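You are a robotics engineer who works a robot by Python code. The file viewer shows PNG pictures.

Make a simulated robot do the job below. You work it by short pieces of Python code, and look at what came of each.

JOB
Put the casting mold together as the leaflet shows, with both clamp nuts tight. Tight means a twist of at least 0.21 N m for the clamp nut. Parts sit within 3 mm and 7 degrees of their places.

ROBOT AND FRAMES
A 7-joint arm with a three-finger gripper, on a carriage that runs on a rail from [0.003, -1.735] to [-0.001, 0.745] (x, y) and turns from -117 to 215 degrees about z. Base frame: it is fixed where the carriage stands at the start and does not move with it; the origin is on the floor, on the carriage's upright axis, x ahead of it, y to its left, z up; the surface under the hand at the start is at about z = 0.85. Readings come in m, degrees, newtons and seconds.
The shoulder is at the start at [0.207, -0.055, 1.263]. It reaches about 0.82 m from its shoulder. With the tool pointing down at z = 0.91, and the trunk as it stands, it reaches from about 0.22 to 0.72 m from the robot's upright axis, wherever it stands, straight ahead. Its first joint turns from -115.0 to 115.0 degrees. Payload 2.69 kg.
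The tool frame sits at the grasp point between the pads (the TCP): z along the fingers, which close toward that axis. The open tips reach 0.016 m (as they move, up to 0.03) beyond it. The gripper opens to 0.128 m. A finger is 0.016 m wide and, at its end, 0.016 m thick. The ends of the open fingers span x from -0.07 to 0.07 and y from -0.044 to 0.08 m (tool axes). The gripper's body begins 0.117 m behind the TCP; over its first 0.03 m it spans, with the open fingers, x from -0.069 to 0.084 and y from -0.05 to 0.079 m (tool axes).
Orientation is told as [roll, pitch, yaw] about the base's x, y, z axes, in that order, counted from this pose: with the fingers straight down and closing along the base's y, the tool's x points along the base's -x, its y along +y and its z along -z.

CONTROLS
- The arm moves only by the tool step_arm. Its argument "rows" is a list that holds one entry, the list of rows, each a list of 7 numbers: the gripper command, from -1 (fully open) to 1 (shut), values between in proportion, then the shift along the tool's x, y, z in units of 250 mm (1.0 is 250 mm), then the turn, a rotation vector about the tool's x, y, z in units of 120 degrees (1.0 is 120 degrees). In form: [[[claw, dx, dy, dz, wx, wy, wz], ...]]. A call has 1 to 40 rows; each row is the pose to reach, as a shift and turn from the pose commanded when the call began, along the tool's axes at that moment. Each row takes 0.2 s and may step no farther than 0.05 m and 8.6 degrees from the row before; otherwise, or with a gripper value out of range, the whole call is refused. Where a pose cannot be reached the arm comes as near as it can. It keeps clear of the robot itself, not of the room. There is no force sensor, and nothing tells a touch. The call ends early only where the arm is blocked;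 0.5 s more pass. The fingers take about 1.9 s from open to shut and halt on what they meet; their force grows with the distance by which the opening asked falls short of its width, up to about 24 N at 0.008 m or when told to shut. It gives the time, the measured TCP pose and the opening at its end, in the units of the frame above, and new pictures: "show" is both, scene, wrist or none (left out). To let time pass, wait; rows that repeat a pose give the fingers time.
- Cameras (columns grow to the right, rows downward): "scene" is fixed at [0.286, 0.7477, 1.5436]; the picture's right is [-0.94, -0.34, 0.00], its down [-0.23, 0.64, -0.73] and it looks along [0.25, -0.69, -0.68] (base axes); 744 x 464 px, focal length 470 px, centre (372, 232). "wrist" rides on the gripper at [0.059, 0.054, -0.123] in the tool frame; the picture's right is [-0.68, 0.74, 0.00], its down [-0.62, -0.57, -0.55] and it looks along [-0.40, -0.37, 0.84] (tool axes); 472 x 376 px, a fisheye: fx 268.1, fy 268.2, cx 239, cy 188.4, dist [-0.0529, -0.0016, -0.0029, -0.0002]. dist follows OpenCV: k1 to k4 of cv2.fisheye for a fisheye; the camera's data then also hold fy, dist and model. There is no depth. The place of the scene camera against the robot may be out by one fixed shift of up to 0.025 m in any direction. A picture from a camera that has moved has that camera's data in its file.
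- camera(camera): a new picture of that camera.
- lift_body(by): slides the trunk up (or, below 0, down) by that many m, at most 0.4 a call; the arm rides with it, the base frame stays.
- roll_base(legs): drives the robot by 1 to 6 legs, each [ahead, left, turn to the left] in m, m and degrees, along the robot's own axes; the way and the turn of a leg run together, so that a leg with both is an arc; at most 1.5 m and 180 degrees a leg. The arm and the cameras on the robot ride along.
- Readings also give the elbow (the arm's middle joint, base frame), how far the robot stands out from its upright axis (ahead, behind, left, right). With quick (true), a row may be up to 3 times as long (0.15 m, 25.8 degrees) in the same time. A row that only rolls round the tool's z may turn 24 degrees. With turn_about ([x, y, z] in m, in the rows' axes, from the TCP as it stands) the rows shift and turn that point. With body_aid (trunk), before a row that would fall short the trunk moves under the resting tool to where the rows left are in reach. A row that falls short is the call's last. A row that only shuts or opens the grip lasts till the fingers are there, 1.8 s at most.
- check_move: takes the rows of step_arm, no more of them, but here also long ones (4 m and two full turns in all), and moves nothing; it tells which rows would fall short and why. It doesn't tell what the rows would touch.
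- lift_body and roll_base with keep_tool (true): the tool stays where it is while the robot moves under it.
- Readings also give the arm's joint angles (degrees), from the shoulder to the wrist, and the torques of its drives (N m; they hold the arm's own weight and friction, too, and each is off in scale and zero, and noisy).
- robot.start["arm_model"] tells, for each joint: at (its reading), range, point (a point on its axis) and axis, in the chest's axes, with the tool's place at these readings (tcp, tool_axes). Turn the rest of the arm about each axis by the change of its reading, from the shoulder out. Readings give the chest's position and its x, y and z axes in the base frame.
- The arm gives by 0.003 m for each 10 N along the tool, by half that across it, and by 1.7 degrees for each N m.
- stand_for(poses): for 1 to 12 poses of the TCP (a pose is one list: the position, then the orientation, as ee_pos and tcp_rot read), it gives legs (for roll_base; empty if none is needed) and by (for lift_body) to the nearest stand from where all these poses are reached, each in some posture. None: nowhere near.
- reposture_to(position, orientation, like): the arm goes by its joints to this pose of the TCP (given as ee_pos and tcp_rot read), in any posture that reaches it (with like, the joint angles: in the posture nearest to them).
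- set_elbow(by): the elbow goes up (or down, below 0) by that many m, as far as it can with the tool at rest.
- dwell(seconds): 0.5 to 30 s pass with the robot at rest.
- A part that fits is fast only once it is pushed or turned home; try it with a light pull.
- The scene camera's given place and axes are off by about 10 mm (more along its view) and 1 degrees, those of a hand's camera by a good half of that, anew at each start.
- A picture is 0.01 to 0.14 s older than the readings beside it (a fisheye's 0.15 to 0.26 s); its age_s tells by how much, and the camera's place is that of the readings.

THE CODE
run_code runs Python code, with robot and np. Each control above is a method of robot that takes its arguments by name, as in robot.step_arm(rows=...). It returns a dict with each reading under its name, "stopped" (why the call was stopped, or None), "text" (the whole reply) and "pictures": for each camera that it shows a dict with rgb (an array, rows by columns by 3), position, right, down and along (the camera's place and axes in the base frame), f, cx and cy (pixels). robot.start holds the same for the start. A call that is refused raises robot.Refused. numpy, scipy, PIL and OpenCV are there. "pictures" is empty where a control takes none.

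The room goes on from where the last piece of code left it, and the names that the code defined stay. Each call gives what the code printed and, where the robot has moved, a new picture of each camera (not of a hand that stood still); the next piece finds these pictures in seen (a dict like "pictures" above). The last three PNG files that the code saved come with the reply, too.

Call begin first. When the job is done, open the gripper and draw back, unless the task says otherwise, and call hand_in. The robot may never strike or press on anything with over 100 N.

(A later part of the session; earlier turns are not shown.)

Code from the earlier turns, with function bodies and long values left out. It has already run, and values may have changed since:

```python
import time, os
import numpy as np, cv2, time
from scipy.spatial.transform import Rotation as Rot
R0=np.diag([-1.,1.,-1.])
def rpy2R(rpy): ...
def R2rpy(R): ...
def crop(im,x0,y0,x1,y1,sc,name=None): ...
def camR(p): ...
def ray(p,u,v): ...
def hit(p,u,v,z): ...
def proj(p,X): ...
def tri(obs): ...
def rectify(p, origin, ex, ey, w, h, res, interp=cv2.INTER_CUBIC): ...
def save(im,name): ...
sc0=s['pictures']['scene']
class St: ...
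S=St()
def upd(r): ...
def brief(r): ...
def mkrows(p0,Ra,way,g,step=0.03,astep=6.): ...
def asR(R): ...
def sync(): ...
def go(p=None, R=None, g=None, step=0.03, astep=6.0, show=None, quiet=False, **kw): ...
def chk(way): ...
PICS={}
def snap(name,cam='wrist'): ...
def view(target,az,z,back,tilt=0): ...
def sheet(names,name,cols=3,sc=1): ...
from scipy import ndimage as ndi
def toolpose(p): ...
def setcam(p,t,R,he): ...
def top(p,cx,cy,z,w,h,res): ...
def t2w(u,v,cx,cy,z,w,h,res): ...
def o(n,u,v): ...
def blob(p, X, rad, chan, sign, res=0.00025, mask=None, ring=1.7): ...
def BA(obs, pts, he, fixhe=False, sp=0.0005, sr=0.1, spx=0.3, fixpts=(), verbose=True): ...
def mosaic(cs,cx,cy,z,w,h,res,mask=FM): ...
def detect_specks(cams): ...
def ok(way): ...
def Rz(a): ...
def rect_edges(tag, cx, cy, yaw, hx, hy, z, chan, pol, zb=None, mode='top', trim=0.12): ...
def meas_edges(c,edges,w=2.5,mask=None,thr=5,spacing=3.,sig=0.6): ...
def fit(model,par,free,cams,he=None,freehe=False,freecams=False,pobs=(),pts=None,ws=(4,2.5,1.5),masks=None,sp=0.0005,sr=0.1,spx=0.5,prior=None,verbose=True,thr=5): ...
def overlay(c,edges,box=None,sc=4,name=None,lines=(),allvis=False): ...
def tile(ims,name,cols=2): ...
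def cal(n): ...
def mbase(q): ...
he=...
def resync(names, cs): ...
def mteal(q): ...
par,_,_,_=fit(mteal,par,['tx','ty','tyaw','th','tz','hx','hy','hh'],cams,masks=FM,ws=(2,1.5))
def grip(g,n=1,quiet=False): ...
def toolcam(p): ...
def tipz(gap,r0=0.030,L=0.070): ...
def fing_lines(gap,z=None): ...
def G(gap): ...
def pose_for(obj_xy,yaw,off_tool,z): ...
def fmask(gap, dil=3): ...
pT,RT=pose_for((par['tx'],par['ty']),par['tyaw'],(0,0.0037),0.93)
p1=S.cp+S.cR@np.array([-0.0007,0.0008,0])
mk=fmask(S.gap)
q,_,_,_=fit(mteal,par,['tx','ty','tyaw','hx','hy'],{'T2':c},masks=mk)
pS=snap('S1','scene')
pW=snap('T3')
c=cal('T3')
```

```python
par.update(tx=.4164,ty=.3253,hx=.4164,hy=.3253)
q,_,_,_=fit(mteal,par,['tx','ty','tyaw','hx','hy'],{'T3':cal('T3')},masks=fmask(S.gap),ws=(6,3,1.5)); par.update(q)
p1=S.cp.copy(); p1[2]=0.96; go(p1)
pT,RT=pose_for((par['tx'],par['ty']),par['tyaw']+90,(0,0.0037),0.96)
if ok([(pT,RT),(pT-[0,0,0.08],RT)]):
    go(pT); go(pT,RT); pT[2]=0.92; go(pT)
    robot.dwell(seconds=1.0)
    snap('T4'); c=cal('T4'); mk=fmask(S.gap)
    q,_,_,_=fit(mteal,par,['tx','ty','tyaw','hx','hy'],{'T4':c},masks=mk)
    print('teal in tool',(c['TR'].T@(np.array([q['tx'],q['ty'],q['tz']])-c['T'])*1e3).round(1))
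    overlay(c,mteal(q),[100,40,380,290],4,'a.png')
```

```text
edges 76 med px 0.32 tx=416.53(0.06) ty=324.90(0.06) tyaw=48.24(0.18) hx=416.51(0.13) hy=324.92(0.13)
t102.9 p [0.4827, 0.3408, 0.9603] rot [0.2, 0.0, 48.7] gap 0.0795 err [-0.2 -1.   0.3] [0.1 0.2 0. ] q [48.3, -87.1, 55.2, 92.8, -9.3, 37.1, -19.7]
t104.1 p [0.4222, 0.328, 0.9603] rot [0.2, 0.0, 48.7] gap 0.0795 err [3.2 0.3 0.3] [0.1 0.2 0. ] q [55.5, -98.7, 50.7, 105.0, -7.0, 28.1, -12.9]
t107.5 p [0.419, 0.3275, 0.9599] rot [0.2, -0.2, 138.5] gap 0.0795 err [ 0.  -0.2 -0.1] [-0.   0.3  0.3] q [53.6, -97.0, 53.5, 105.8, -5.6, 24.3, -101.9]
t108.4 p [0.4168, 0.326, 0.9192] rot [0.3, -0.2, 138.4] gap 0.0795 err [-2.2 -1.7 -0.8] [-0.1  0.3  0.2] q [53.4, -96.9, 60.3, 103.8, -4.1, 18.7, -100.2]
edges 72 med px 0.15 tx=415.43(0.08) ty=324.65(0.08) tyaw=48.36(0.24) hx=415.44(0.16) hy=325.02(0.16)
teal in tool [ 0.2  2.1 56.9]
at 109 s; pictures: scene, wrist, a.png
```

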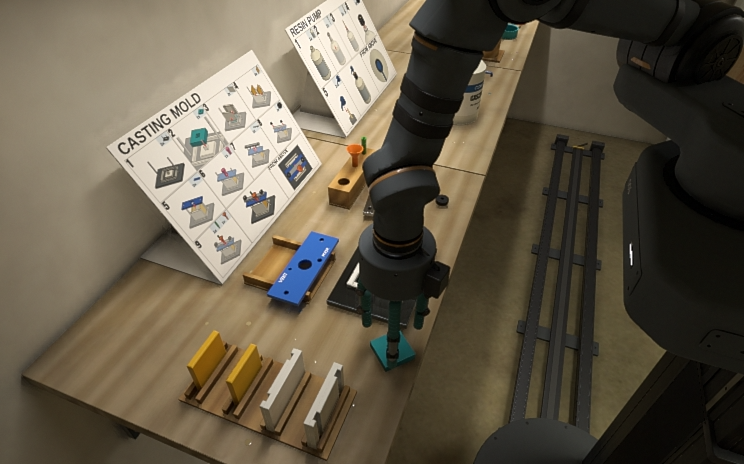

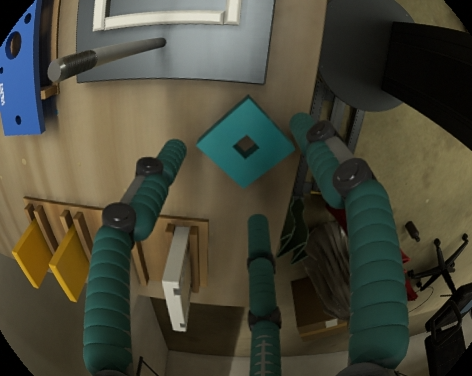

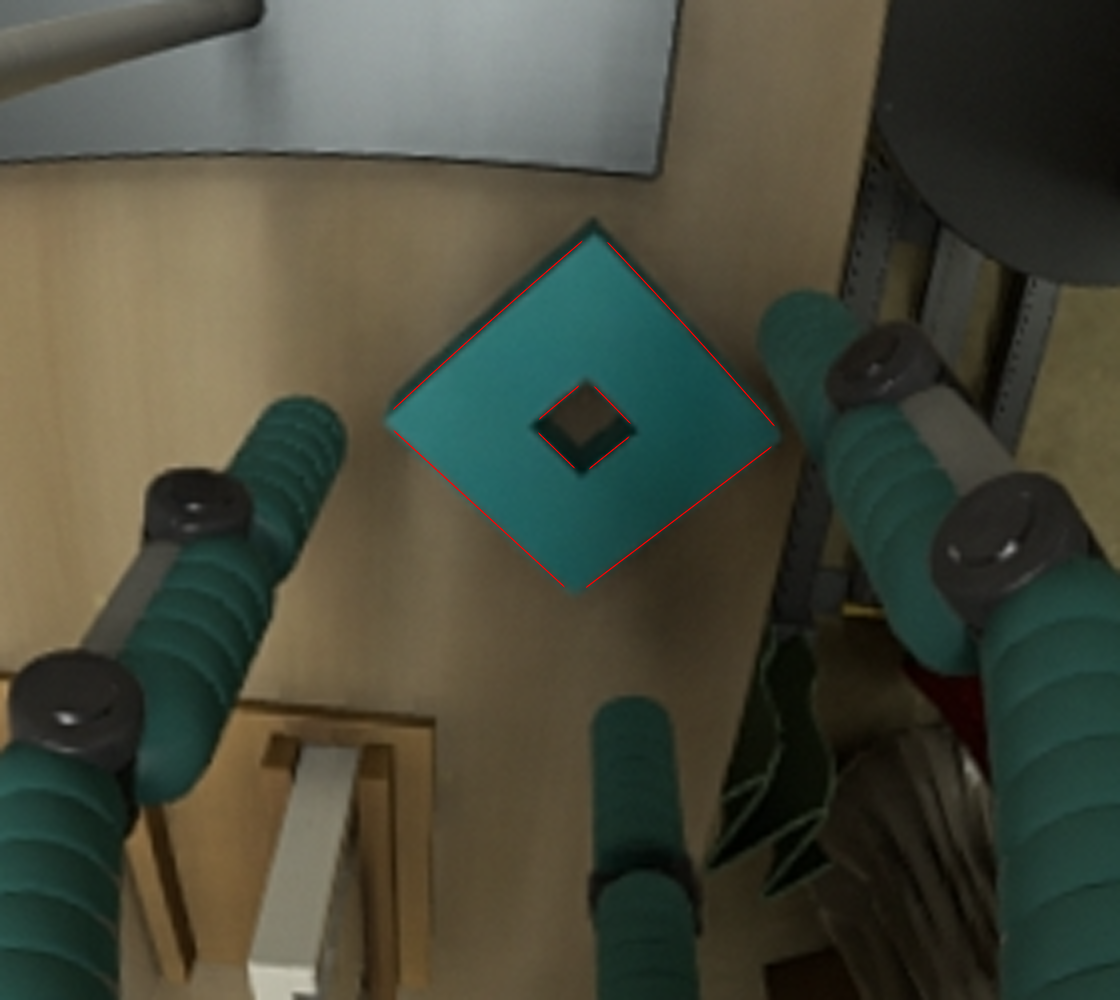

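```python
def intool(c,X): return (c['TR'].T@(np.array(X)-c['T'])*1e3)
def hold(n=2):
    r=robot.step_arm(rows=[[[float(S.g),0,0,0,0,0,0]]*n]); upd(r); return r
p1=S.cp.copy(); p1[2]=0.89
go(p1,step=0.01); hold(); print((S.p-S.cp)*1e3)
snap('T5'); c=cal('T5'); mk=fmask(S.gap)
q,_,_,_=fit(mteal,par,['tx','ty','tyaw','hx','hy'],{'T5':c},masks=mk)
e=intool(c,[q['tx'],q['ty'],q['tz']]); print(e.round(1))
if abs(e[0])<4 and abs(e[1]-3.7)<4:
    p1=S.cp+S.cR@np.array([e[0],e[1]-3.7,0])*1e-3; p1[2]=0.8815
    go(p1,step=0.005); hold(); print((S.p-S.cp)*1e3)
    snap('T6'); c=cal('T6')
    q,_,_,_=fit(mteal,par,['tx','ty','tyaw','hx','hy'],{'T6':c},masks=mk)
    e=intool(c,[q['tx'],q['ty'],q['tz']]); print(e.round(1))
overlay(c,mteal(q),[100,40,380,290],4,'a.png')
```

```text
t110.4 p [0.4175, 0.3279, 0.8893] rot [0.2, -0.2, 138.4] gap 0.0795 err [-1.5  0.2 -0.7] [-0.   0.3  0.2] q [52.6, -96.0, 65.6, 101.2, -3.1, 15.5, -99.6]
[-1.6931913   0.04076265 -0.5       ]
edges 72 med px 0.13 tx=414.69(0.07) ty=325.86(0.07) tyaw=48.39(0.21) hx=414.73(0.16) hy=326.07(0.16)
[-0.9  2.8 27.4]
t111.5 p [0.4191, 0.3281, 0.8819] rot [0.2, -0.2, 138.4] gap 0.0795 err [ 0.2 -0.9  0.4] [-0.   0.3  0.2] q [52.0, -95.6, 67.2, 100.2, -2.9, 14.8, -99.3]
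[ 0.2066948  -0.75744985  0.6       ]
edges 70 med px 0.11 tx=415.93(0.07) ty=325.85(0.07) tyaw=48.37(0.21) hx=416.02(0.15) hy=326.01(0.15)
[-0.5  4.3 19.3]
at 112 s; pictures: scene, wrist, a.png
```

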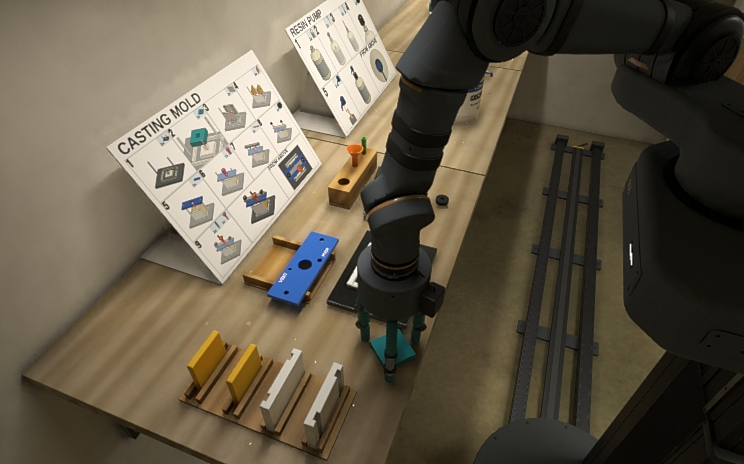

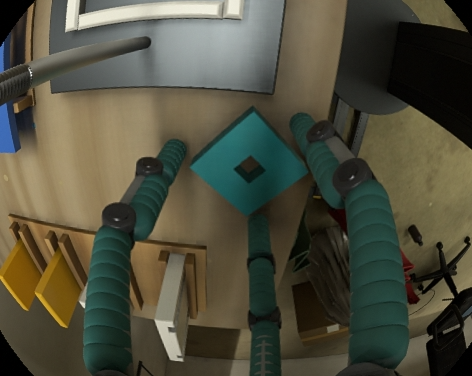

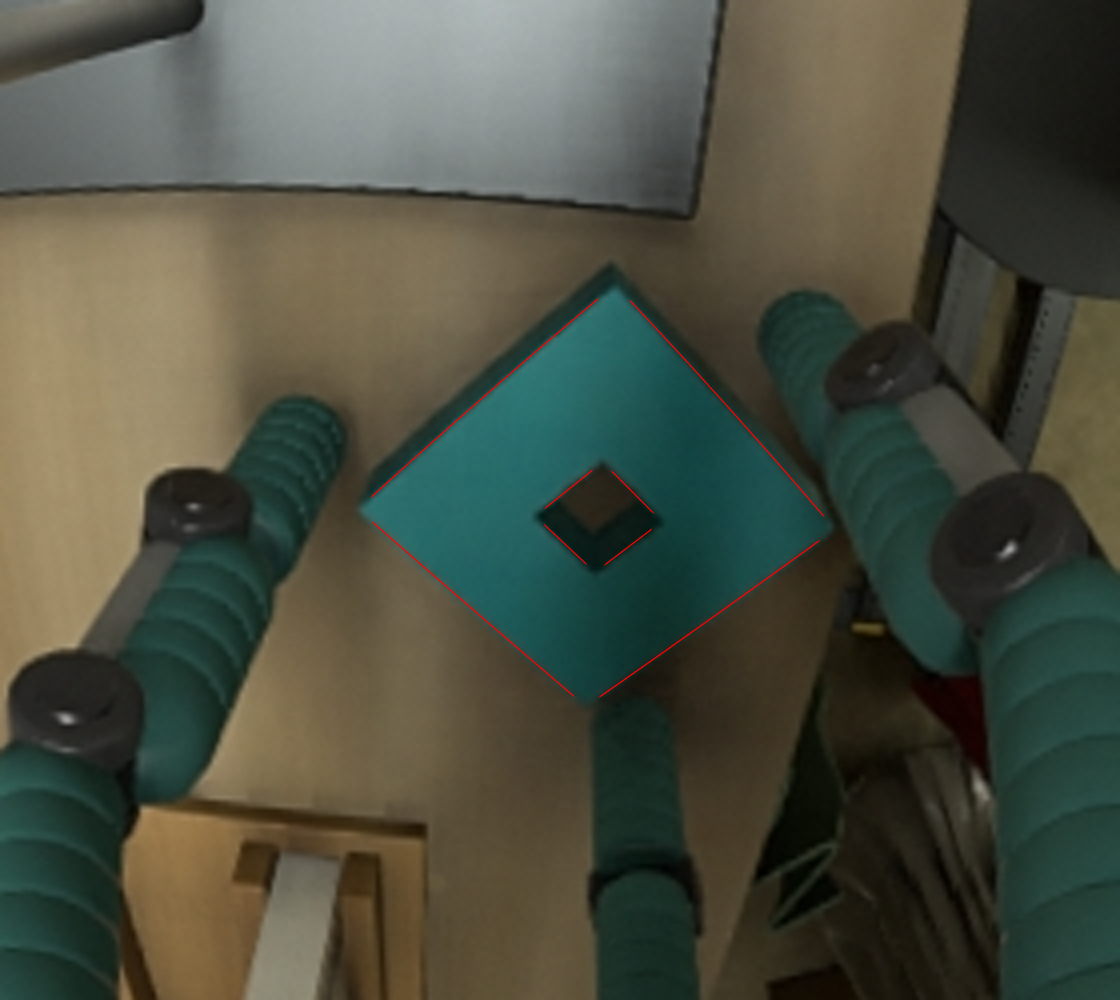

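```python
lib6=r'''
def xf_edges(E,t,R):
    out=[]
    for e in E:
        e=dict(e); e['A']=t+R@e['A']; e['B']=t+R@e['B']; e['n']=R@e['n']; out.append(e)
    return out
def posed(E):
    # model with a free 6-dof pose; object z up = tool -z
    def m(q):
        R=Rot.from_euler('xyz',[q['angx'],q['angy'],q['yaw']],degrees=True).as_matrix()
        return xf_edges(E,np.array([q['x'],q['y'],q['z']]),R)
    return m
def handcam(p):
    # camera in the "hand" frame: tool frame turned so that z is up (equals base axes at yaw 0)
    return setcam(p,np.zeros(3),R0,he)
def q2T(q): return np.array([q['x'],q['y'],q['z']]),Rot.from_euler('xyz',[q['angx'],q['angy'],q['yaw']],degrees=True).as_matrix()
P6=['x','y','z','angx','angy','yaw']
'''
open('lib6.py','w').write(lib6); exec(lib6)
for gp in (0.072,0.068,0.064,0.060,0.055): grip(G(gp))
hold()
p1=S.cp.copy(); p1[2]=0.90; go(p1,step=0.005); hold()
p=snap('T7'); hc=handcam(p); mk=fmask(S.gap)
Eteal=mteal(dict(tx=0,ty=0,tyaw=0,th=par['th'],tz=0,hx=0,hy=0,hh=par['hh']))
qh=dict(x=0,y=.0045,z=-.019,angx=0,angy=0,yaw=0)
qh,_,_,_=fit(posed(Eteal),qh,P6,{'a':hc},masks=mk,ws=(5,2.5,1.5),prior={'angx':(0,1),'angy':(0,1)})
overlay(hc,posed(Eteal)(qh),[130,60,360,260],5,'a.png')
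```

```text
g -0.125 gap 0.0716 p [0.4191 0.3281 0.8822] t 112.6
g -0.0625 gap 0.0675 p [0.4191 0.3281 0.8822] t 113.3
g 0.0 gap 0.0647 p [0.4192 0.3282 0.8822] t 113.9
g 0.0625 gap 0.0643 p [0.4193 0.3283 0.8823] t 114.5
g 0.140625 gap 0.064 p [0.4193 0.3284 0.8823] t 115.1
t116.8 p [0.4199, 0.3287, 0.9012] rot [0.2, -0.2, 138.5] gap 0.064 err [ 1.  -0.3  1.2] [-0.   0.3  0.3] q [52.3, -95.7, 63.9, 102.1, -3.5, 16.4, -99.7]
edges 53 med px 0.13 x=0.71(0.25) y=5.05(0.23) z=-18.94(0.63) angx=0.04(0.60) angy=0.32(0.53) yaw=0.30(0.29)
at 117 s; pictures: scene, wrist, a.png
```

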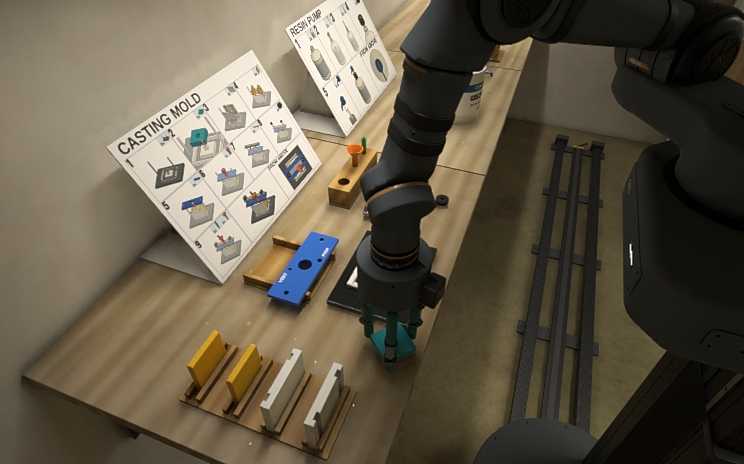

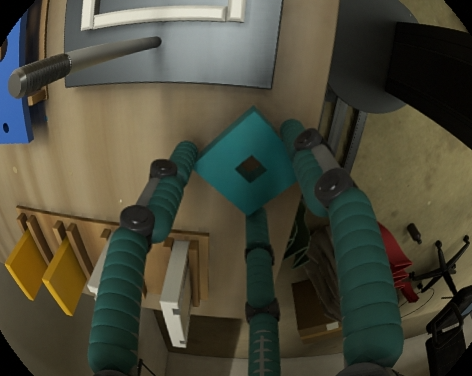

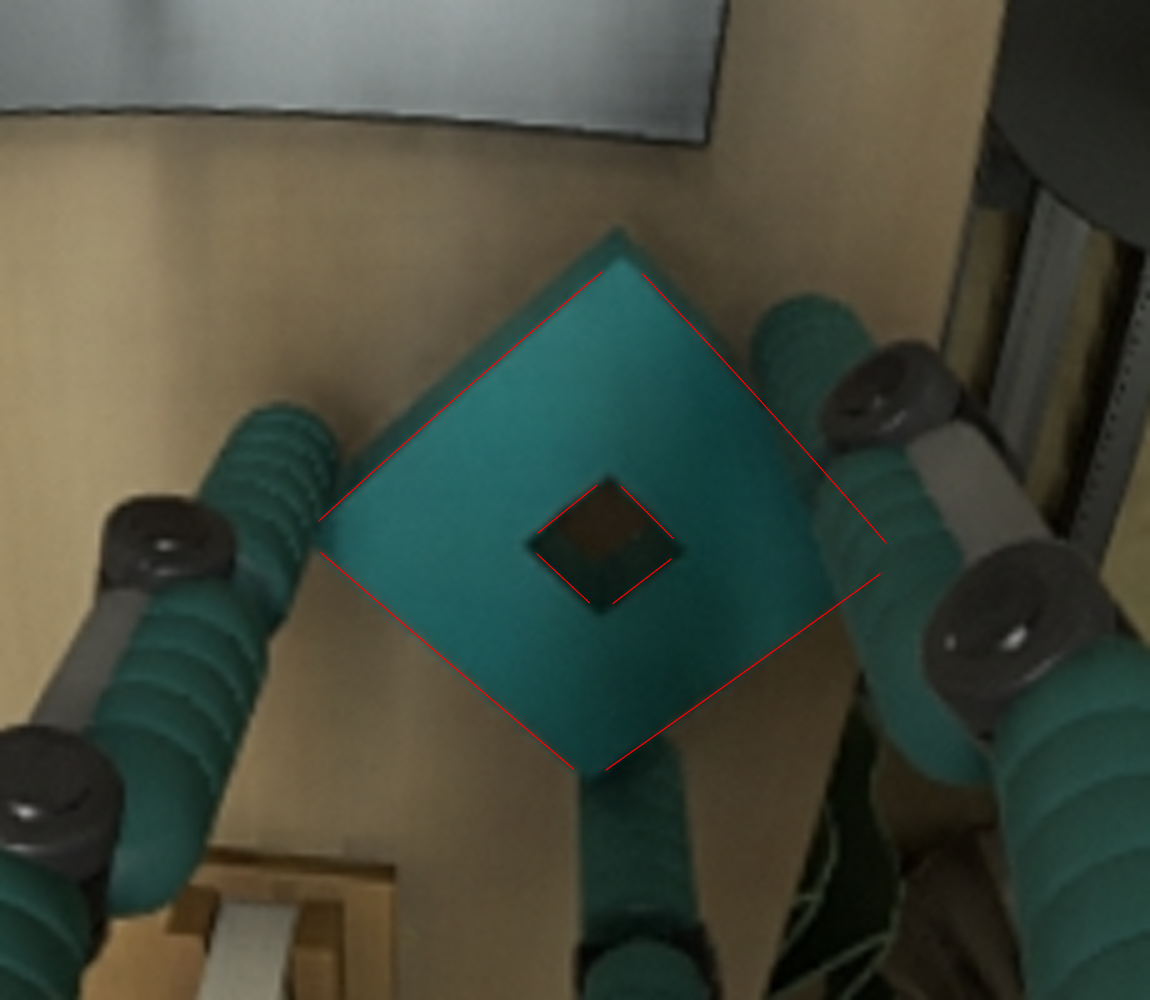

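```python
lib7=r'''
def boxmask(c,t,R,hx,hy,z0,z1,dil=3):
    m=np.zeros(c['rgb'].shape[:2],np.uint8)
    g=np.linspace(-1,1,5); X=np.array([[a*hx,b*hy,z] for a in g for b in g for z in np.linspace(z0,z1,3)])@R.T+t
    cv2.fillConvexPoly(m,cv2.convexHull(np.clip(proj(c,X),-500,1000).astype(np.int32)),1)
    return ndi.binary_dilation(m>0,iterations=dil) if dil else m>0
def studmask(c,z0=.862):
    m=np.zeros(c['rgb'].shape[:2],bool)
    for sg in (1,-1):
        t=np.array([par['bx'],par['by'],0])+Rz(par['byaw'])@[0,sg*.072,0]
        for za in np.arange(z0,.986,.025): m|=boxmask(c,t,np.eye(3),.004,.004,za,min(za+.025,.987),0)
    return ndi.binary_dilation(m,iterations=3)
def locate(p,E,mask,ws=(4,2.5,1.5),pobs=(),pts=None,verbose=True,thr=5):
    c=setcam(p,*toolpose(p),he)
    _,_,cs,_=fit(lambda q:E,{},[],{'a':c},he=he,freecams=True,masks=mask,ws=ws,verbose=verbose,sp=0.0006,sr=0.1,pobs=pobs,pts=pts,thr=thr)
    return cs['a']
def objpose(c,qh):
    t,R=q2T(qh); W=c['TR']@R0.T
    return c['T']+W@t, W@R
def tool_for(qh,tw,Rw):
    t,R=q2T(qh); W=Rw@R.T
    return np.array(tw)-W@t, W@R0
def bw(x,y,z): return np.array([par['bx'],par['by'],z])+Rz(par['byaw'])@[x,y,0]
def rv(R): return np.degrees(Rot.from_matrix(R).as_rotvec())
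'''
open('lib7.py','w').write(lib7); exec(lib7)
p1=S.cp.copy(); p1[2]=1.045; go(p1)
Rw=Rz(par['byaw']+90)
qh.update(angx=0,angy=0)
pt,Rt=tool_for(qh,bw(0,0,1.026),Rw); go(pt,Rt)
pt,Rt=tool_for(qh,bw(0,0,0.91),Rw); go(pt,Rt,step=0.02); hold()
p=snap('T8'); hc=handcam(p); mk=fmask(S.gap)
qh,_,_,_=fit(posed(Eteal),qh,P6,{'a':hc},masks=mk,ws=(2.5,1.5),prior={'angx':(0,.5),'angy':(0,.5),'z':(-.019,.0004)})
mo=boxmask(hc,*q2T(qh),.028,.028,-.0125,0)
c=locate(p,mbase(par),mk|mo|studmask(cal('T8')))
t,R=objpose(c,qh); print('obj err',((t-bw(0,0,0.91))*1e3).round(2),rv(R@Rw.T).round(2))
overlay(c,mbase(par)+xf_edges(Eteal,t,R),[70,10,420,320],4,'a.png')
```

```text
t118.8 p [0.42, 0.3292, 1.046] rot [0.2, -0.2, 138.5] gap 0.064 err [1.1 0.2 1. ] [-0.   0.3  0.3] q [52.9, -96.4, 40.8, 107.3, -9.3, 37.2, -104.8]
t121.2 p [0.4871, 0.1744, 1.0457] rot [0.1, -0.1, 89.8] gap 0.064 err [-0.5 -0.2  0.8] [ 0.1  0.1 -0.1] q [63.4, -80.8, 41.7, 105.1, -9.9, 38.5, -82.4]
t122.9 p [0.4868, 0.1751, 0.9292] rot [0.0, 0.0, 90.0] gap 0.064 err [-0.8  0.5  0.3] [-0.  -0.   0.1] q [65.5, -83.1, 61.9, 98.8, -5.6, 22.4, -78.1]
edges 53 med px 0.15 x=0.87(0.14) y=5.13(0.14) z=-19.47(0.31) angx=0.76(0.36) angy=0.08(0.34) yaw=0.62(0.29)
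edges 105 med px 0.33 
pose rms [0.38 1.43 0.5  0.16 0.03 0.03]
obj err [-0.23 -0.95 -1.01] [-0.19  0.83  0.3 ]
at 123 s; pictures: scene, wrist, a.png
```

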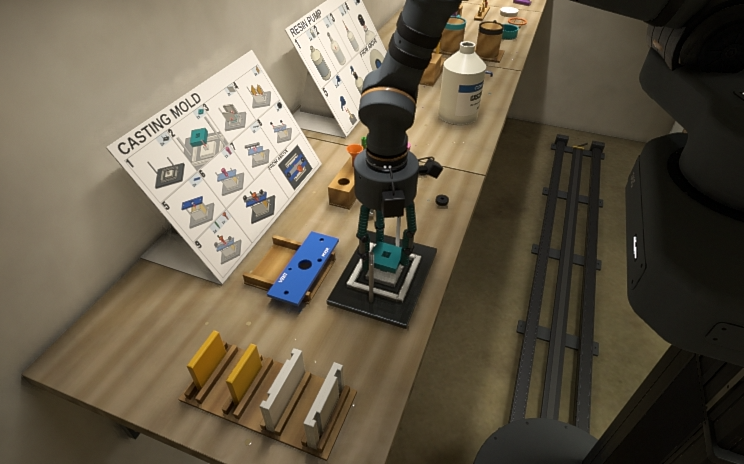

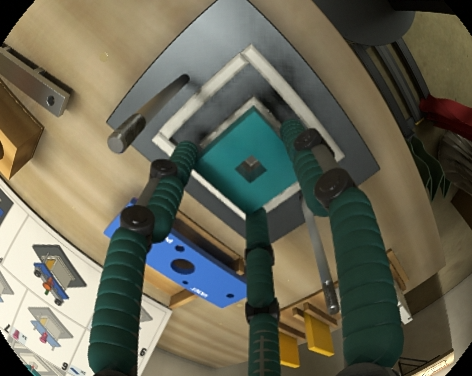

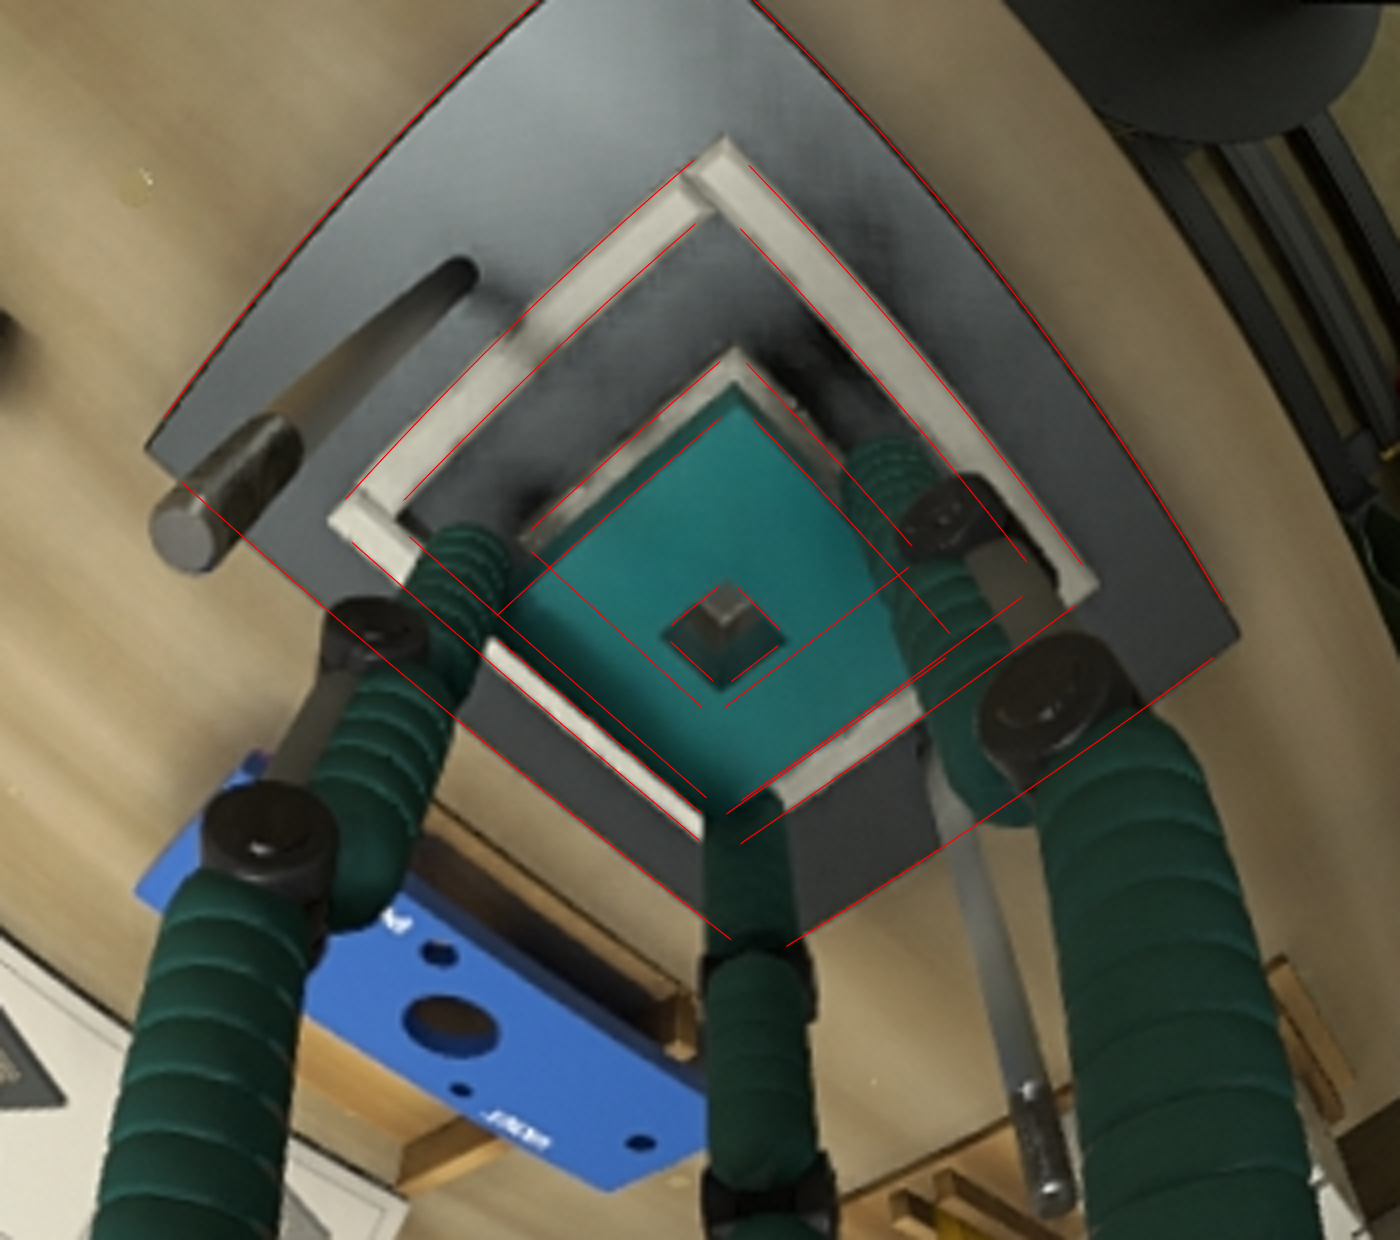

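```python
def servo_step(name,Eobj,qh,tw,Rw,Ebg,mo_fn,gain=1.,extra=None,fitobj=True,prior=None):
    p=snap(name); hc=handcam(p); mk=fmask(S.gap)
    q2=qh
    if fitobj:
        pr={'angx':(qh['angx'],.5),'angy':(qh['angy'],.5),'z':(qh['z'],.0004)} if prior is None else prior
        q2,_,_,_=fit(posed(Eobj),qh,P6,{'a':hc},masks=mk,ws=(2.5,1.5),prior=pr)
    m=mk|mo_fn(hc,q2)|studmask(cal(name))
    if extra: m|=extra(cal(name))
    c=locate(p,Ebg,m)
    t,R=objpose(c,q2); e=t-tw; print(name,'obj err',(e*1e3).round(2),rv(R@Rw.T).round(2),'tool-cmd',((c['T']-S.cp)*1e3).round(2),'tau',S.tau)
    return c,q2,t,R
moT=lambda hc,q: boxmask(hc,*q2T(q),.028,.028,-.0125,0)
qh.update(x=.0007,y=.0051,z=-.0192,angx=0,angy=0,yaw=.4)
p1=S.cp+[0.0003,0.0007,-0.009]; go(p1,step=0.004); hold()
c,q2,t,R=servo_step('T9',Eteal,qh,bw(0,0,.9),Rw,mbase(par),moT)
overlay(c,mbase(par)+xf_edges(Eteal,t,R),[130,40,380,260],5,'a.png')
```

```text
t124.4 p [0.4889, 0.1736, 0.9206] rot [0.0, 0.0, 90.0] gap 0.064 err [ 1.  -1.7  0.7] [-0.  -0.   0.1] q [65.1, -82.6, 63.5, 97.9, -5.3, 21.5, -78.0]
edges 53 med px 0.15 x=0.87(0.14) y=5.04(0.14) z=-19.37(0.31) angx=0.38(0.36) angy=-0.07(0.34) yaw=0.49(0.29)
edges 112 med px 0.26 
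pose rms [0.52 0.56 0.78 0.17 0.05 0.06]
T9 obj err [ 1.06 -0.56 -0.05] [-0.12  0.4   0.11] tool-cmd [ 0.75 -1.37 -0.61] tau [ -0.19  -1.19 -15.58  -3.09   0.08   0.03  -0.13]
at 125 s; pictures: scene, wrist, a.png
```

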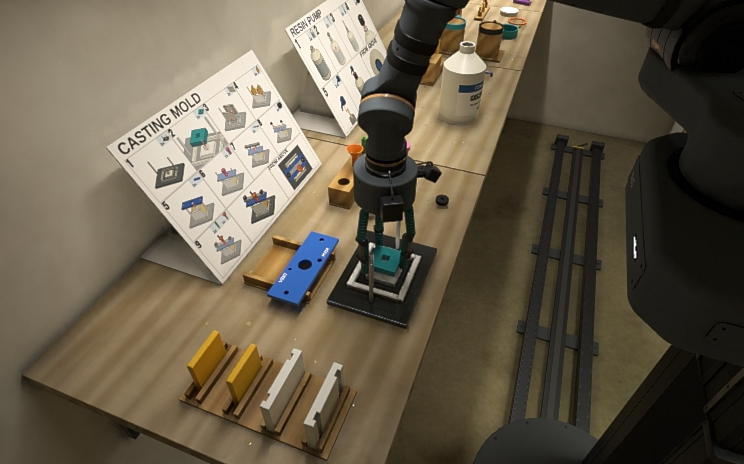

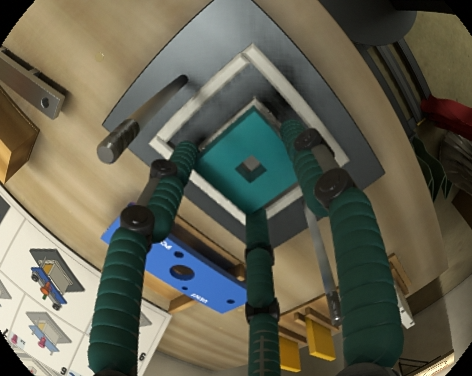

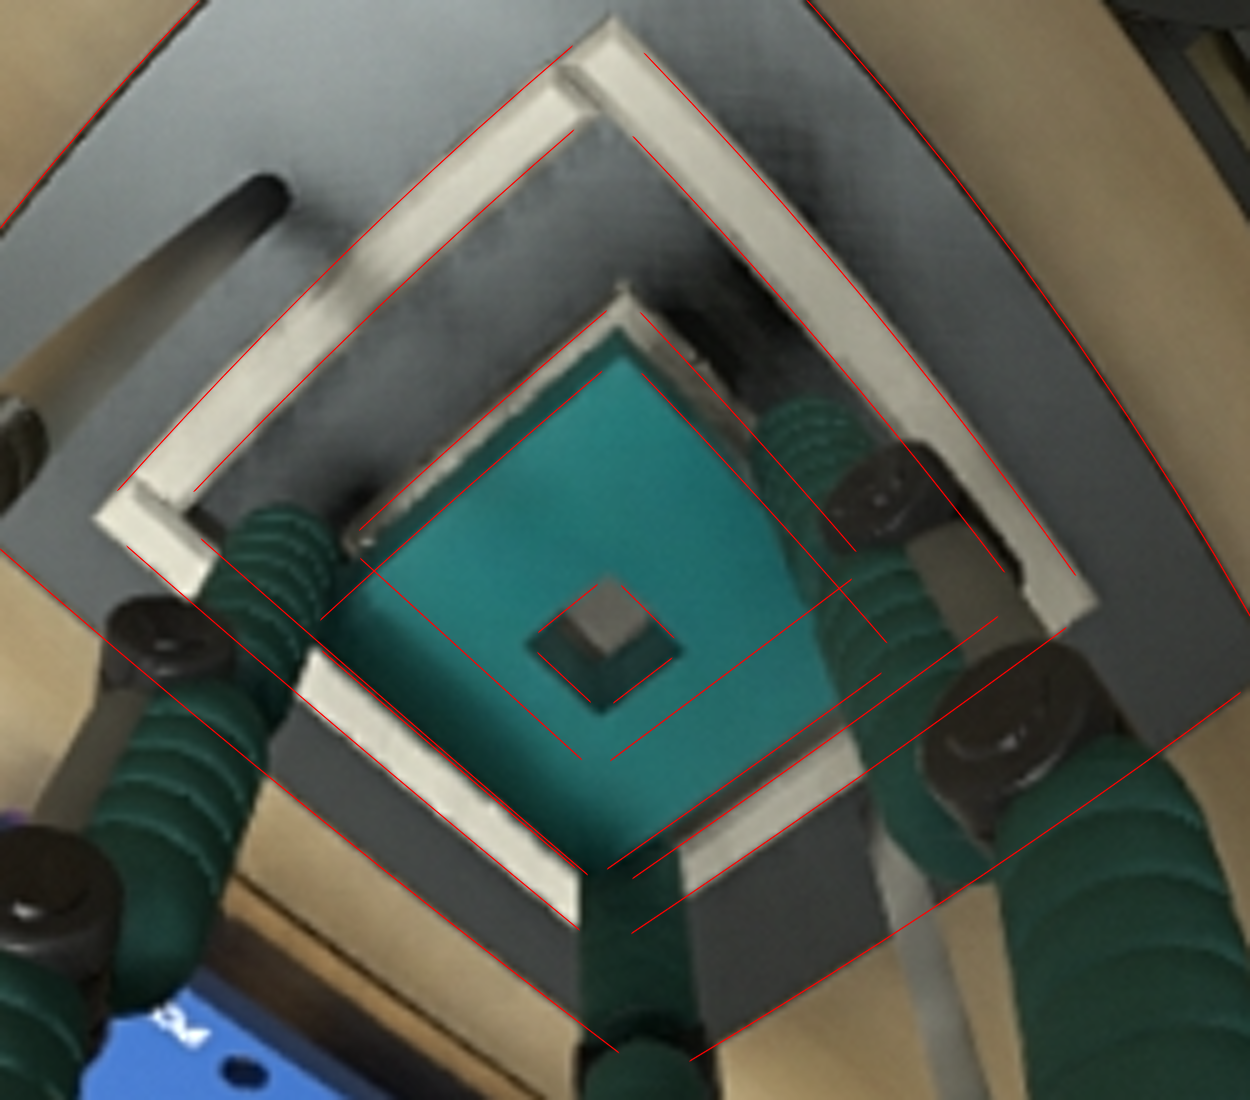

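```python
ims=[]
p1=S.cp+[-0.0007,0.0004,-0.004]; go(p1,step=0.002); hold()
c,q2,t,R=servo_step('T10',Eteal,qh,bw(0,0,.896),Rw,mbase(par),moT)
e=t-bw(0,0,.896)
for i in range(3):
    p1=S.cp+[-e[0]*0.5,-e[1]*0.5,-0.0035]; go(p1,step=0.002); hold()
    zt=.896-.0035*(i+1)
    c,q2,t,R=servo_step('T1%d'%(i+1),Eteal,qh,bw(0,0,zt),Rw,mbase(par),moT); e=t-bw(0,0,zt)
    if e[2]>0.002: break
overlay(c,mbase(par)+xf_edges(Eteal,t,R),[130,40,380,260],5,'a.png')
```

```text
t125.7 p [0.4883, 0.175, 0.9162] rot [0.1, 0.0, 90.0] gap 0.064 err [ 1.1 -0.7  0.3] [0.  0.1 0.1] q [65.0, -82.7, 64.2, 97.7, -5.1, 21.0, -77.7]
edges 53 med px 0.08 x=0.81(0.14) y=4.98(0.14) z=-19.06(0.31) angx=0.01(0.37) angy=-0.09(0.34) yaw=0.45(0.28)
edges 109 med px 0.32 
pose rms [0.82 0.17 0.76 0.14 0.06 0.02]
T10 obj err [0.48 0.58 0.35] [-0.1   0.1   0.16] tool-cmd [ 0.83 -0.57 -0.53] tau [ 1.30e-01 -7.80e-01 -1.58e+01 -3.03e+00  8.00e-02  1.00e-02 -1.10e-01]
t127.0 p [0.4881, 0.1749, 0.9123] rot [0.0, 0.0, 90.0] gap 0.064 err [ 1.1 -0.5 -0.1] [-0.  -0.   0.1] q [64.9, -82.7, 64.7, 97.5, -5.1, 20.5, -77.5]
edges 53 med px 0.1 x=0.78(0.14) y=5.01(0.14) z=-19.07(0.31) angx=-0.04(0.37) angy=-0.06(0.34) yaw=0.45(0.28)
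edges 108 med px 0.33 
pose rms [0.26 0.09 0.13 0.18 0.06 0.03]
T11 obj err [-0.15  0.59  0.26] [-0.11  0.03  0.18] tool-cmd [ 0.47 -0.24 -0.61] tau [ -0.08  -0.87 -15.33  -2.97   0.06   0.08  -0.11]
t128.4 p [0.4877, 0.1757, 0.9093] rot [-0.1, -0.1, 90.0] gap 0.064 err [0.6 0.6 0.4] [ 0.1 -0.1  0.1] q [65.0, -82.8, 65.2, 97.4, -4.9, 19.9, -77.3]
edges 53 med px 0.11 x=0.75(0.14) y=4.99(0.14) z=-19.06(0.31) angx=-0.19(0.37) angy=0.02(0.34) yaw=0.37(0.28)
edges 106 med px 0.36 
pose rms [0.39 0.62 0.94 0.23 0.06 0.01]
T12 obj err [-0.19  0.55  0.63] [-0.16 -0.22 -0.  ] tool-cmd [ 0.3   0.02 -0.24] tau [  0.42  -0.87 -14.34  -1.85   0.06   0.62  -0.1 ]
t129.6 p [0.487, 0.1751, 0.9058] rot [-0.1, -0.1, 90.0] gap 0.064 err [-0.2  0.3  0.4] [ 0.1 -0.1  0.1] q [65.0, -82.7, 65.7, 97.2, -4.8, 19.5, -77.3]
edges 53 med px 0.11 x=0.77(0.14) y=4.95(0.14) z=-19.14(0.31) angx=-0.13(0.37) angy=0.07(0.34) yaw=0.26(0.28)
edges 103 med px 0.39 
pose rms [0.31 0.68 0.52 0.21 0.06 0.03]
T13 obj err [-0.12  0.51  0.96] [-0.14 -0.17 -0.09] tool-cmd [0.23 0.22 0.17] tau [  0.23  -0.93 -13.47  -1.41   0.07   0.74  -0.16]
at 130 s; pictures: scene, wrist, a.png
```

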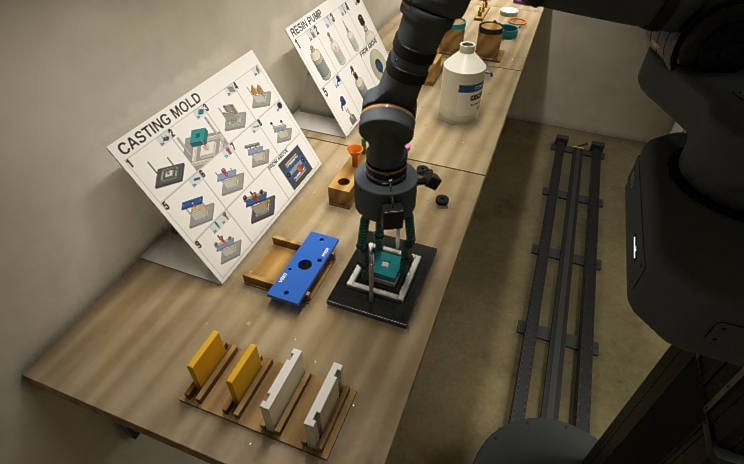

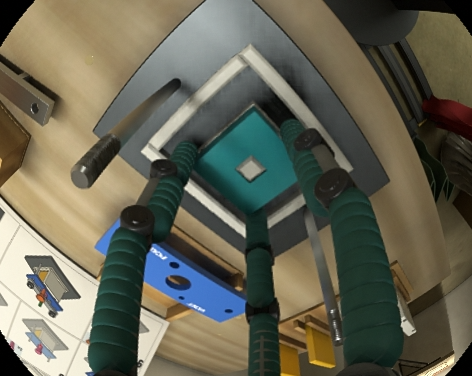

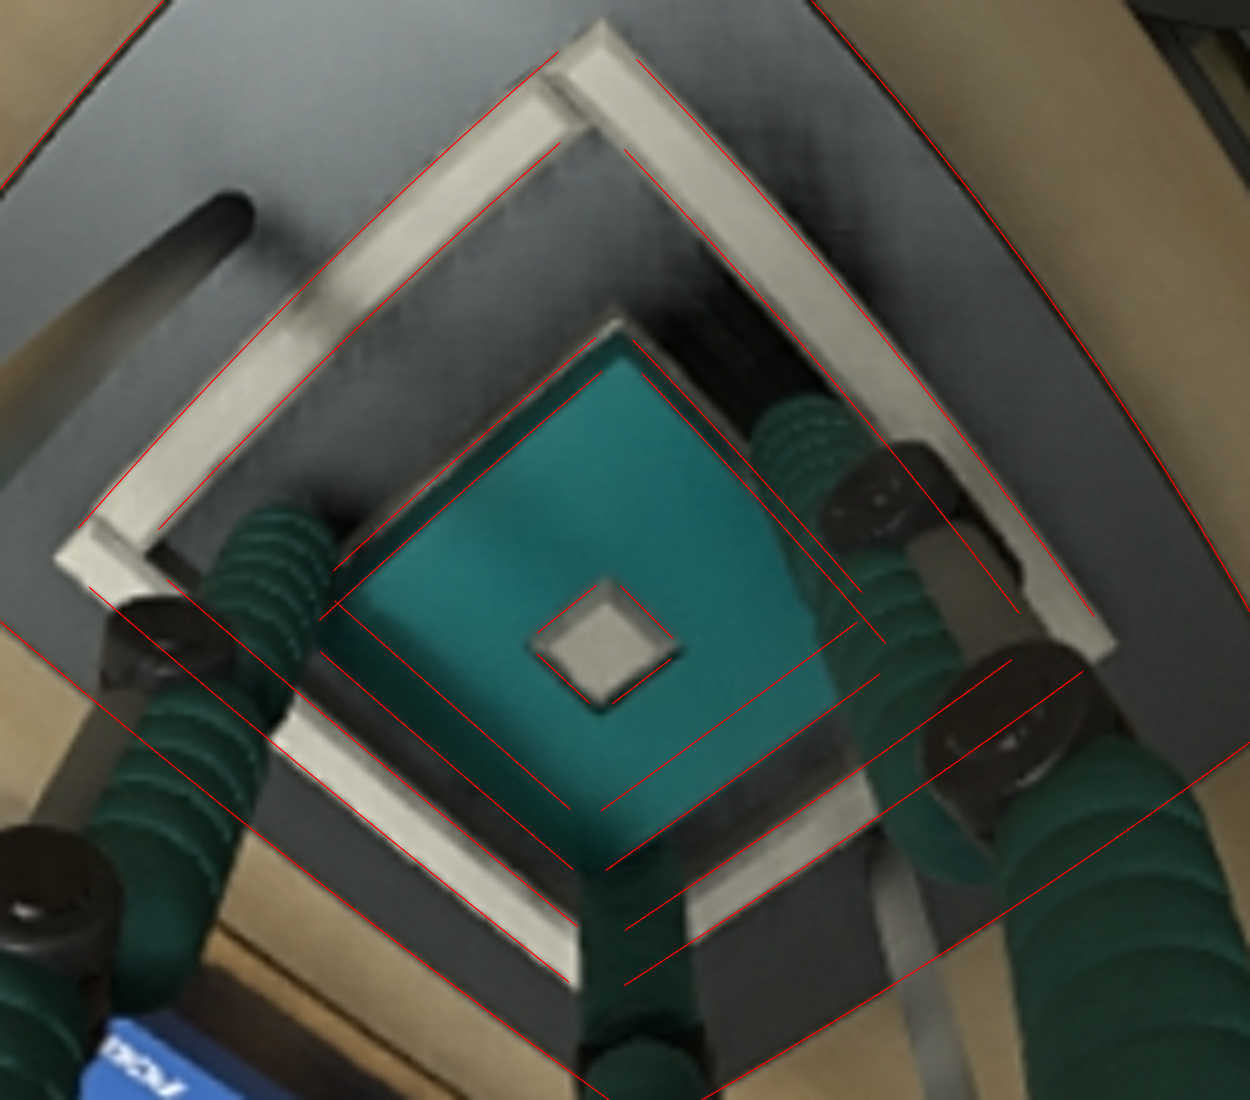

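```python
lib8=r'''
AM=robot.start['arm_model']
def jac(q):
    pts=[np.array(p,float) for p in AM['point']]; ax=[np.array(a,float) for a in AM['axis']]; tcp=np.array(AM['tcp'],float)
    for i in range(7):
        R=Rot.from_rotvec(ax[i]/np.linalg.norm(ax[i])*np.radians(q[i]-AM['at'][i])).as_matrix()
        for j in range(i+1,7): pts[j]=pts[i]+R@(pts[j]-pts[i]); ax[j]=R@ax[j]
        tcp=pts[i]+R@(tcp-pts[i])
    return np.array([np.concatenate([np.cross(ax[i],tcp-pts[i]),ax[i]]) for i in range(7)]).T,tcp
def tau_avg(n=4):
    T=[]
    for i in range(n): T.append(hold(1)['joint torques'])
    return np.mean(T,0)
def force(tau,tau0):
    # force on the tool from the surroundings (chest axes), point force at the tool
    J,_=jac(S.q); w=1/np.array([.3,.3,.3,.15,.06,.06,.03])
    A=np.vstack([J.T*w[:,None],np.hstack([np.zeros((3,3)),np.eye(3)/0.15])]); b=np.concatenate([-(tau-tau0)*w,np.zeros(3)])
    return np.linalg.lstsq(A,b,rcond=None)[0]
'''
open('lib8.py','w').write(lib8); exec(lib8)
print(jac(S.q)[1]+S.r['chest position'],S.p)
tau0=np.array([0,-1.0,-15.6,-3.03,.08,.03,-.12])
print(force(tau_avg(3),tau0).round(2))
for i in range(3):
    go(S.cp+[0,0,-0.0012]); print(force(tau_avg(2),tau0).round(2),S.tau)
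c,q2,t,R=servo_step('T14',Eteal,qh,bw(0,0,.8845),Rw,mbase(par),moT)
```

```text
[0.48672887 0.174438   0.90694985] [0.487  0.1751 0.9057]
[ 2.43  0.78  2.07  0.04 -0.07  0.01]
t131.2 p [0.487, 0.1751, 0.9054] rot [-0.1, -0.1, 90.0] gap 0.064 err [-0.2  0.3  1.2] [ 0.1 -0.1  0.1] q [64.9, -82.7, 65.8, 97.2, -4.7, 19.5, -77.3]
[ 2.92  0.25  3.02  0.01 -0.09 -0.03] [  0.11  -1.07 -13.22  -1.24   0.09   0.8   -0.14]
t132.3 p [0.4871, 0.1751, 0.9053] rot [0.2, -0.2, 89.9] gap 0.064 err [-0.1  0.3  2.3] [ 0.2  0.2 -0. ] q [64.7, -82.3, 66.0, 96.8, -4.3, 20.0, -78.1]
[0.89 1.56 8.91 0.06 0.09 0.  ] [  0.71  -0.74 -11.77  -1.61  -0.04   0.32  -0.15]
t133.3 p [0.487, 0.1751, 0.9053] rot [0.1, -0.2, 89.9] gap 0.064 err [-0.2  0.3  3.5] [ 0.2  0.1 -0. ] q [64.6, -82.2, 66.0, 96.8, -4.4, 20.0, -78.1]
[7.100e-01 1.090e+00 1.169e+01 4.000e-02 7.000e-02 1.000e-02] [  0.29  -0.76 -11.01  -1.42  -0.03   0.23  -0.11]
edges 53 med px 0.12 x=0.79(0.14) y=4.94(0.14) z=-19.12(0.31) angx=-0.18(0.37) angy=0.06(0.34) yaw=0.29(0.28)
edges 104 med px 0.37 
pose rms [0.34 0.06 0.05 0.17 0.07 0.  ]
T14 obj err [-0.06  0.44  1.47] [-0.07  0.02 -0.07] tool-cmd [0.36 0.12 3.24] tau [  0.29  -0.76 -11.01  -1.42  -0.03   0.23  -0.11]
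at 134 s; pictures: scene, wrist
```

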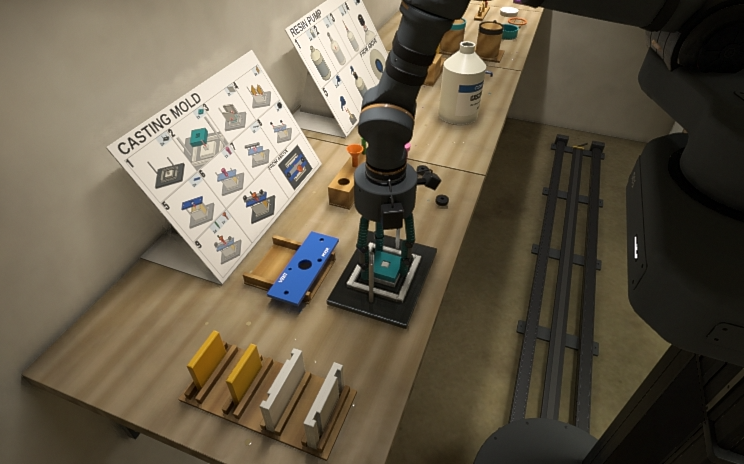

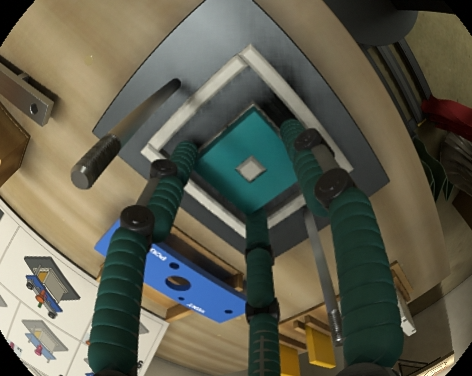

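```python
go(S.cp+[0,0,-0.0015]); print(force(tau_avg(2),tau0).round(2),S.tau)
c,q2,t,R=servo_step('T15',Eteal,qh,bw(0,0,.8845),Rw,mbase(par),moT)
go(S.cp+[0,0,0.004]); print(force(tau_avg(2),tau0).round(2),S.tau)
grip(G(0.074),2)
p1=S.cp.copy(); p1[2]=0.93; go(p1,step=0.01); p1[2]=1.04; go(p1); hold()
p=snap('T16'); mk=fmask(S.gap)|studmask(cal('T16'))
Erim=[e for e in mbase(par) if e['id'][0]!='ped']
c=locate(p,Erim,mk)
qq=dict(par); qq.update(tx=par['bx'],ty=par['by'],hx=par['bx'],hy=par['by'],tyaw=0,tz=.885)
fit(mteal,qq,['tx','ty','tyaw'],{'a':c},masks=mk)
overlay(c,Erim+mteal(qq),None,6,'a.png')
```

```text
t134.3 p [0.488, 0.1753, 0.9051] rot [0.1, -0.2, 89.9] gap 0.064 err [0.8 0.5 4.8] [ 0.2  0.1 -0. ] q [64.6, -82.2, 66.1, 96.7, -4.4, 20.0, -78.1]
[4.900e-01 1.110e+00 1.421e+01 3.000e-02 7.000e-02 1.000e-02] [ 0.44 -0.78 -9.92 -1.15  0.    0.15 -0.1 ]
edges 53 med px 0.15 x=0.80(0.14) y=4.92(0.14) z=-19.18(0.31) angx=-0.10(0.37) angy=0.03(0.34) yaw=0.25(0.28)
edges 104 med px 0.38 
pose rms [0.33 0.07 0.11 0.18 0.08 0.01]
T15 obj err [-0.03  0.46  1.35] [-0.04  0.1  -0.1 ] tool-cmd [0.37 0.13 4.68] tau [ 0.44 -0.78 -9.92 -1.15  0.    0.15 -0.1 ]
t135.4 p [0.488, 0.1753, 0.9052] rot [0.1, -0.1, 89.9] gap 0.064 err [0.8 0.5 0.9] [ 0.1  0.1 -0. ] q [64.7, -82.3, 65.9, 97.0, -4.4, 19.9, -78.0]
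[ 0.43  1.76  4.46  0.05 -0.06 -0.01] [  0.82  -0.43 -13.3   -2.02  -0.09   0.32  -0.15]
g -0.15625 gap 0.0742 p [0.489  0.1753 0.9053] t 136.9
t137.9 p [0.4857, 0.1737, 0.9303] rot [0.1, -0.1, 89.9] gap 0.0742 err [-1.5 -1.1  0.3] [ 0.1  0.1 -0. ] q [64.9, -82.4, 61.5, 99.4, -5.1, 22.1, -78.6]
t139.2 p [0.4865, 0.1727, 1.04] rot [0.0, -0.2, 89.9] gap 0.0742 err [-0.7 -2.1  0. ] [ 0.2 -0.  -0. ] q [62.7, -80.0, 41.2, 106.0, -9.4, 38.0, -82.8]
edges 148 med px 0.17 
pose rms [0.17 0.03 0.28 0.06 0.03 0.02]
edges 62 med px 0.09 tx=482.34(0.11) ty=175.31(0.11) tyaw=0.23(0.32)
at 140 s; pictures: scene, wrist, a.png
```

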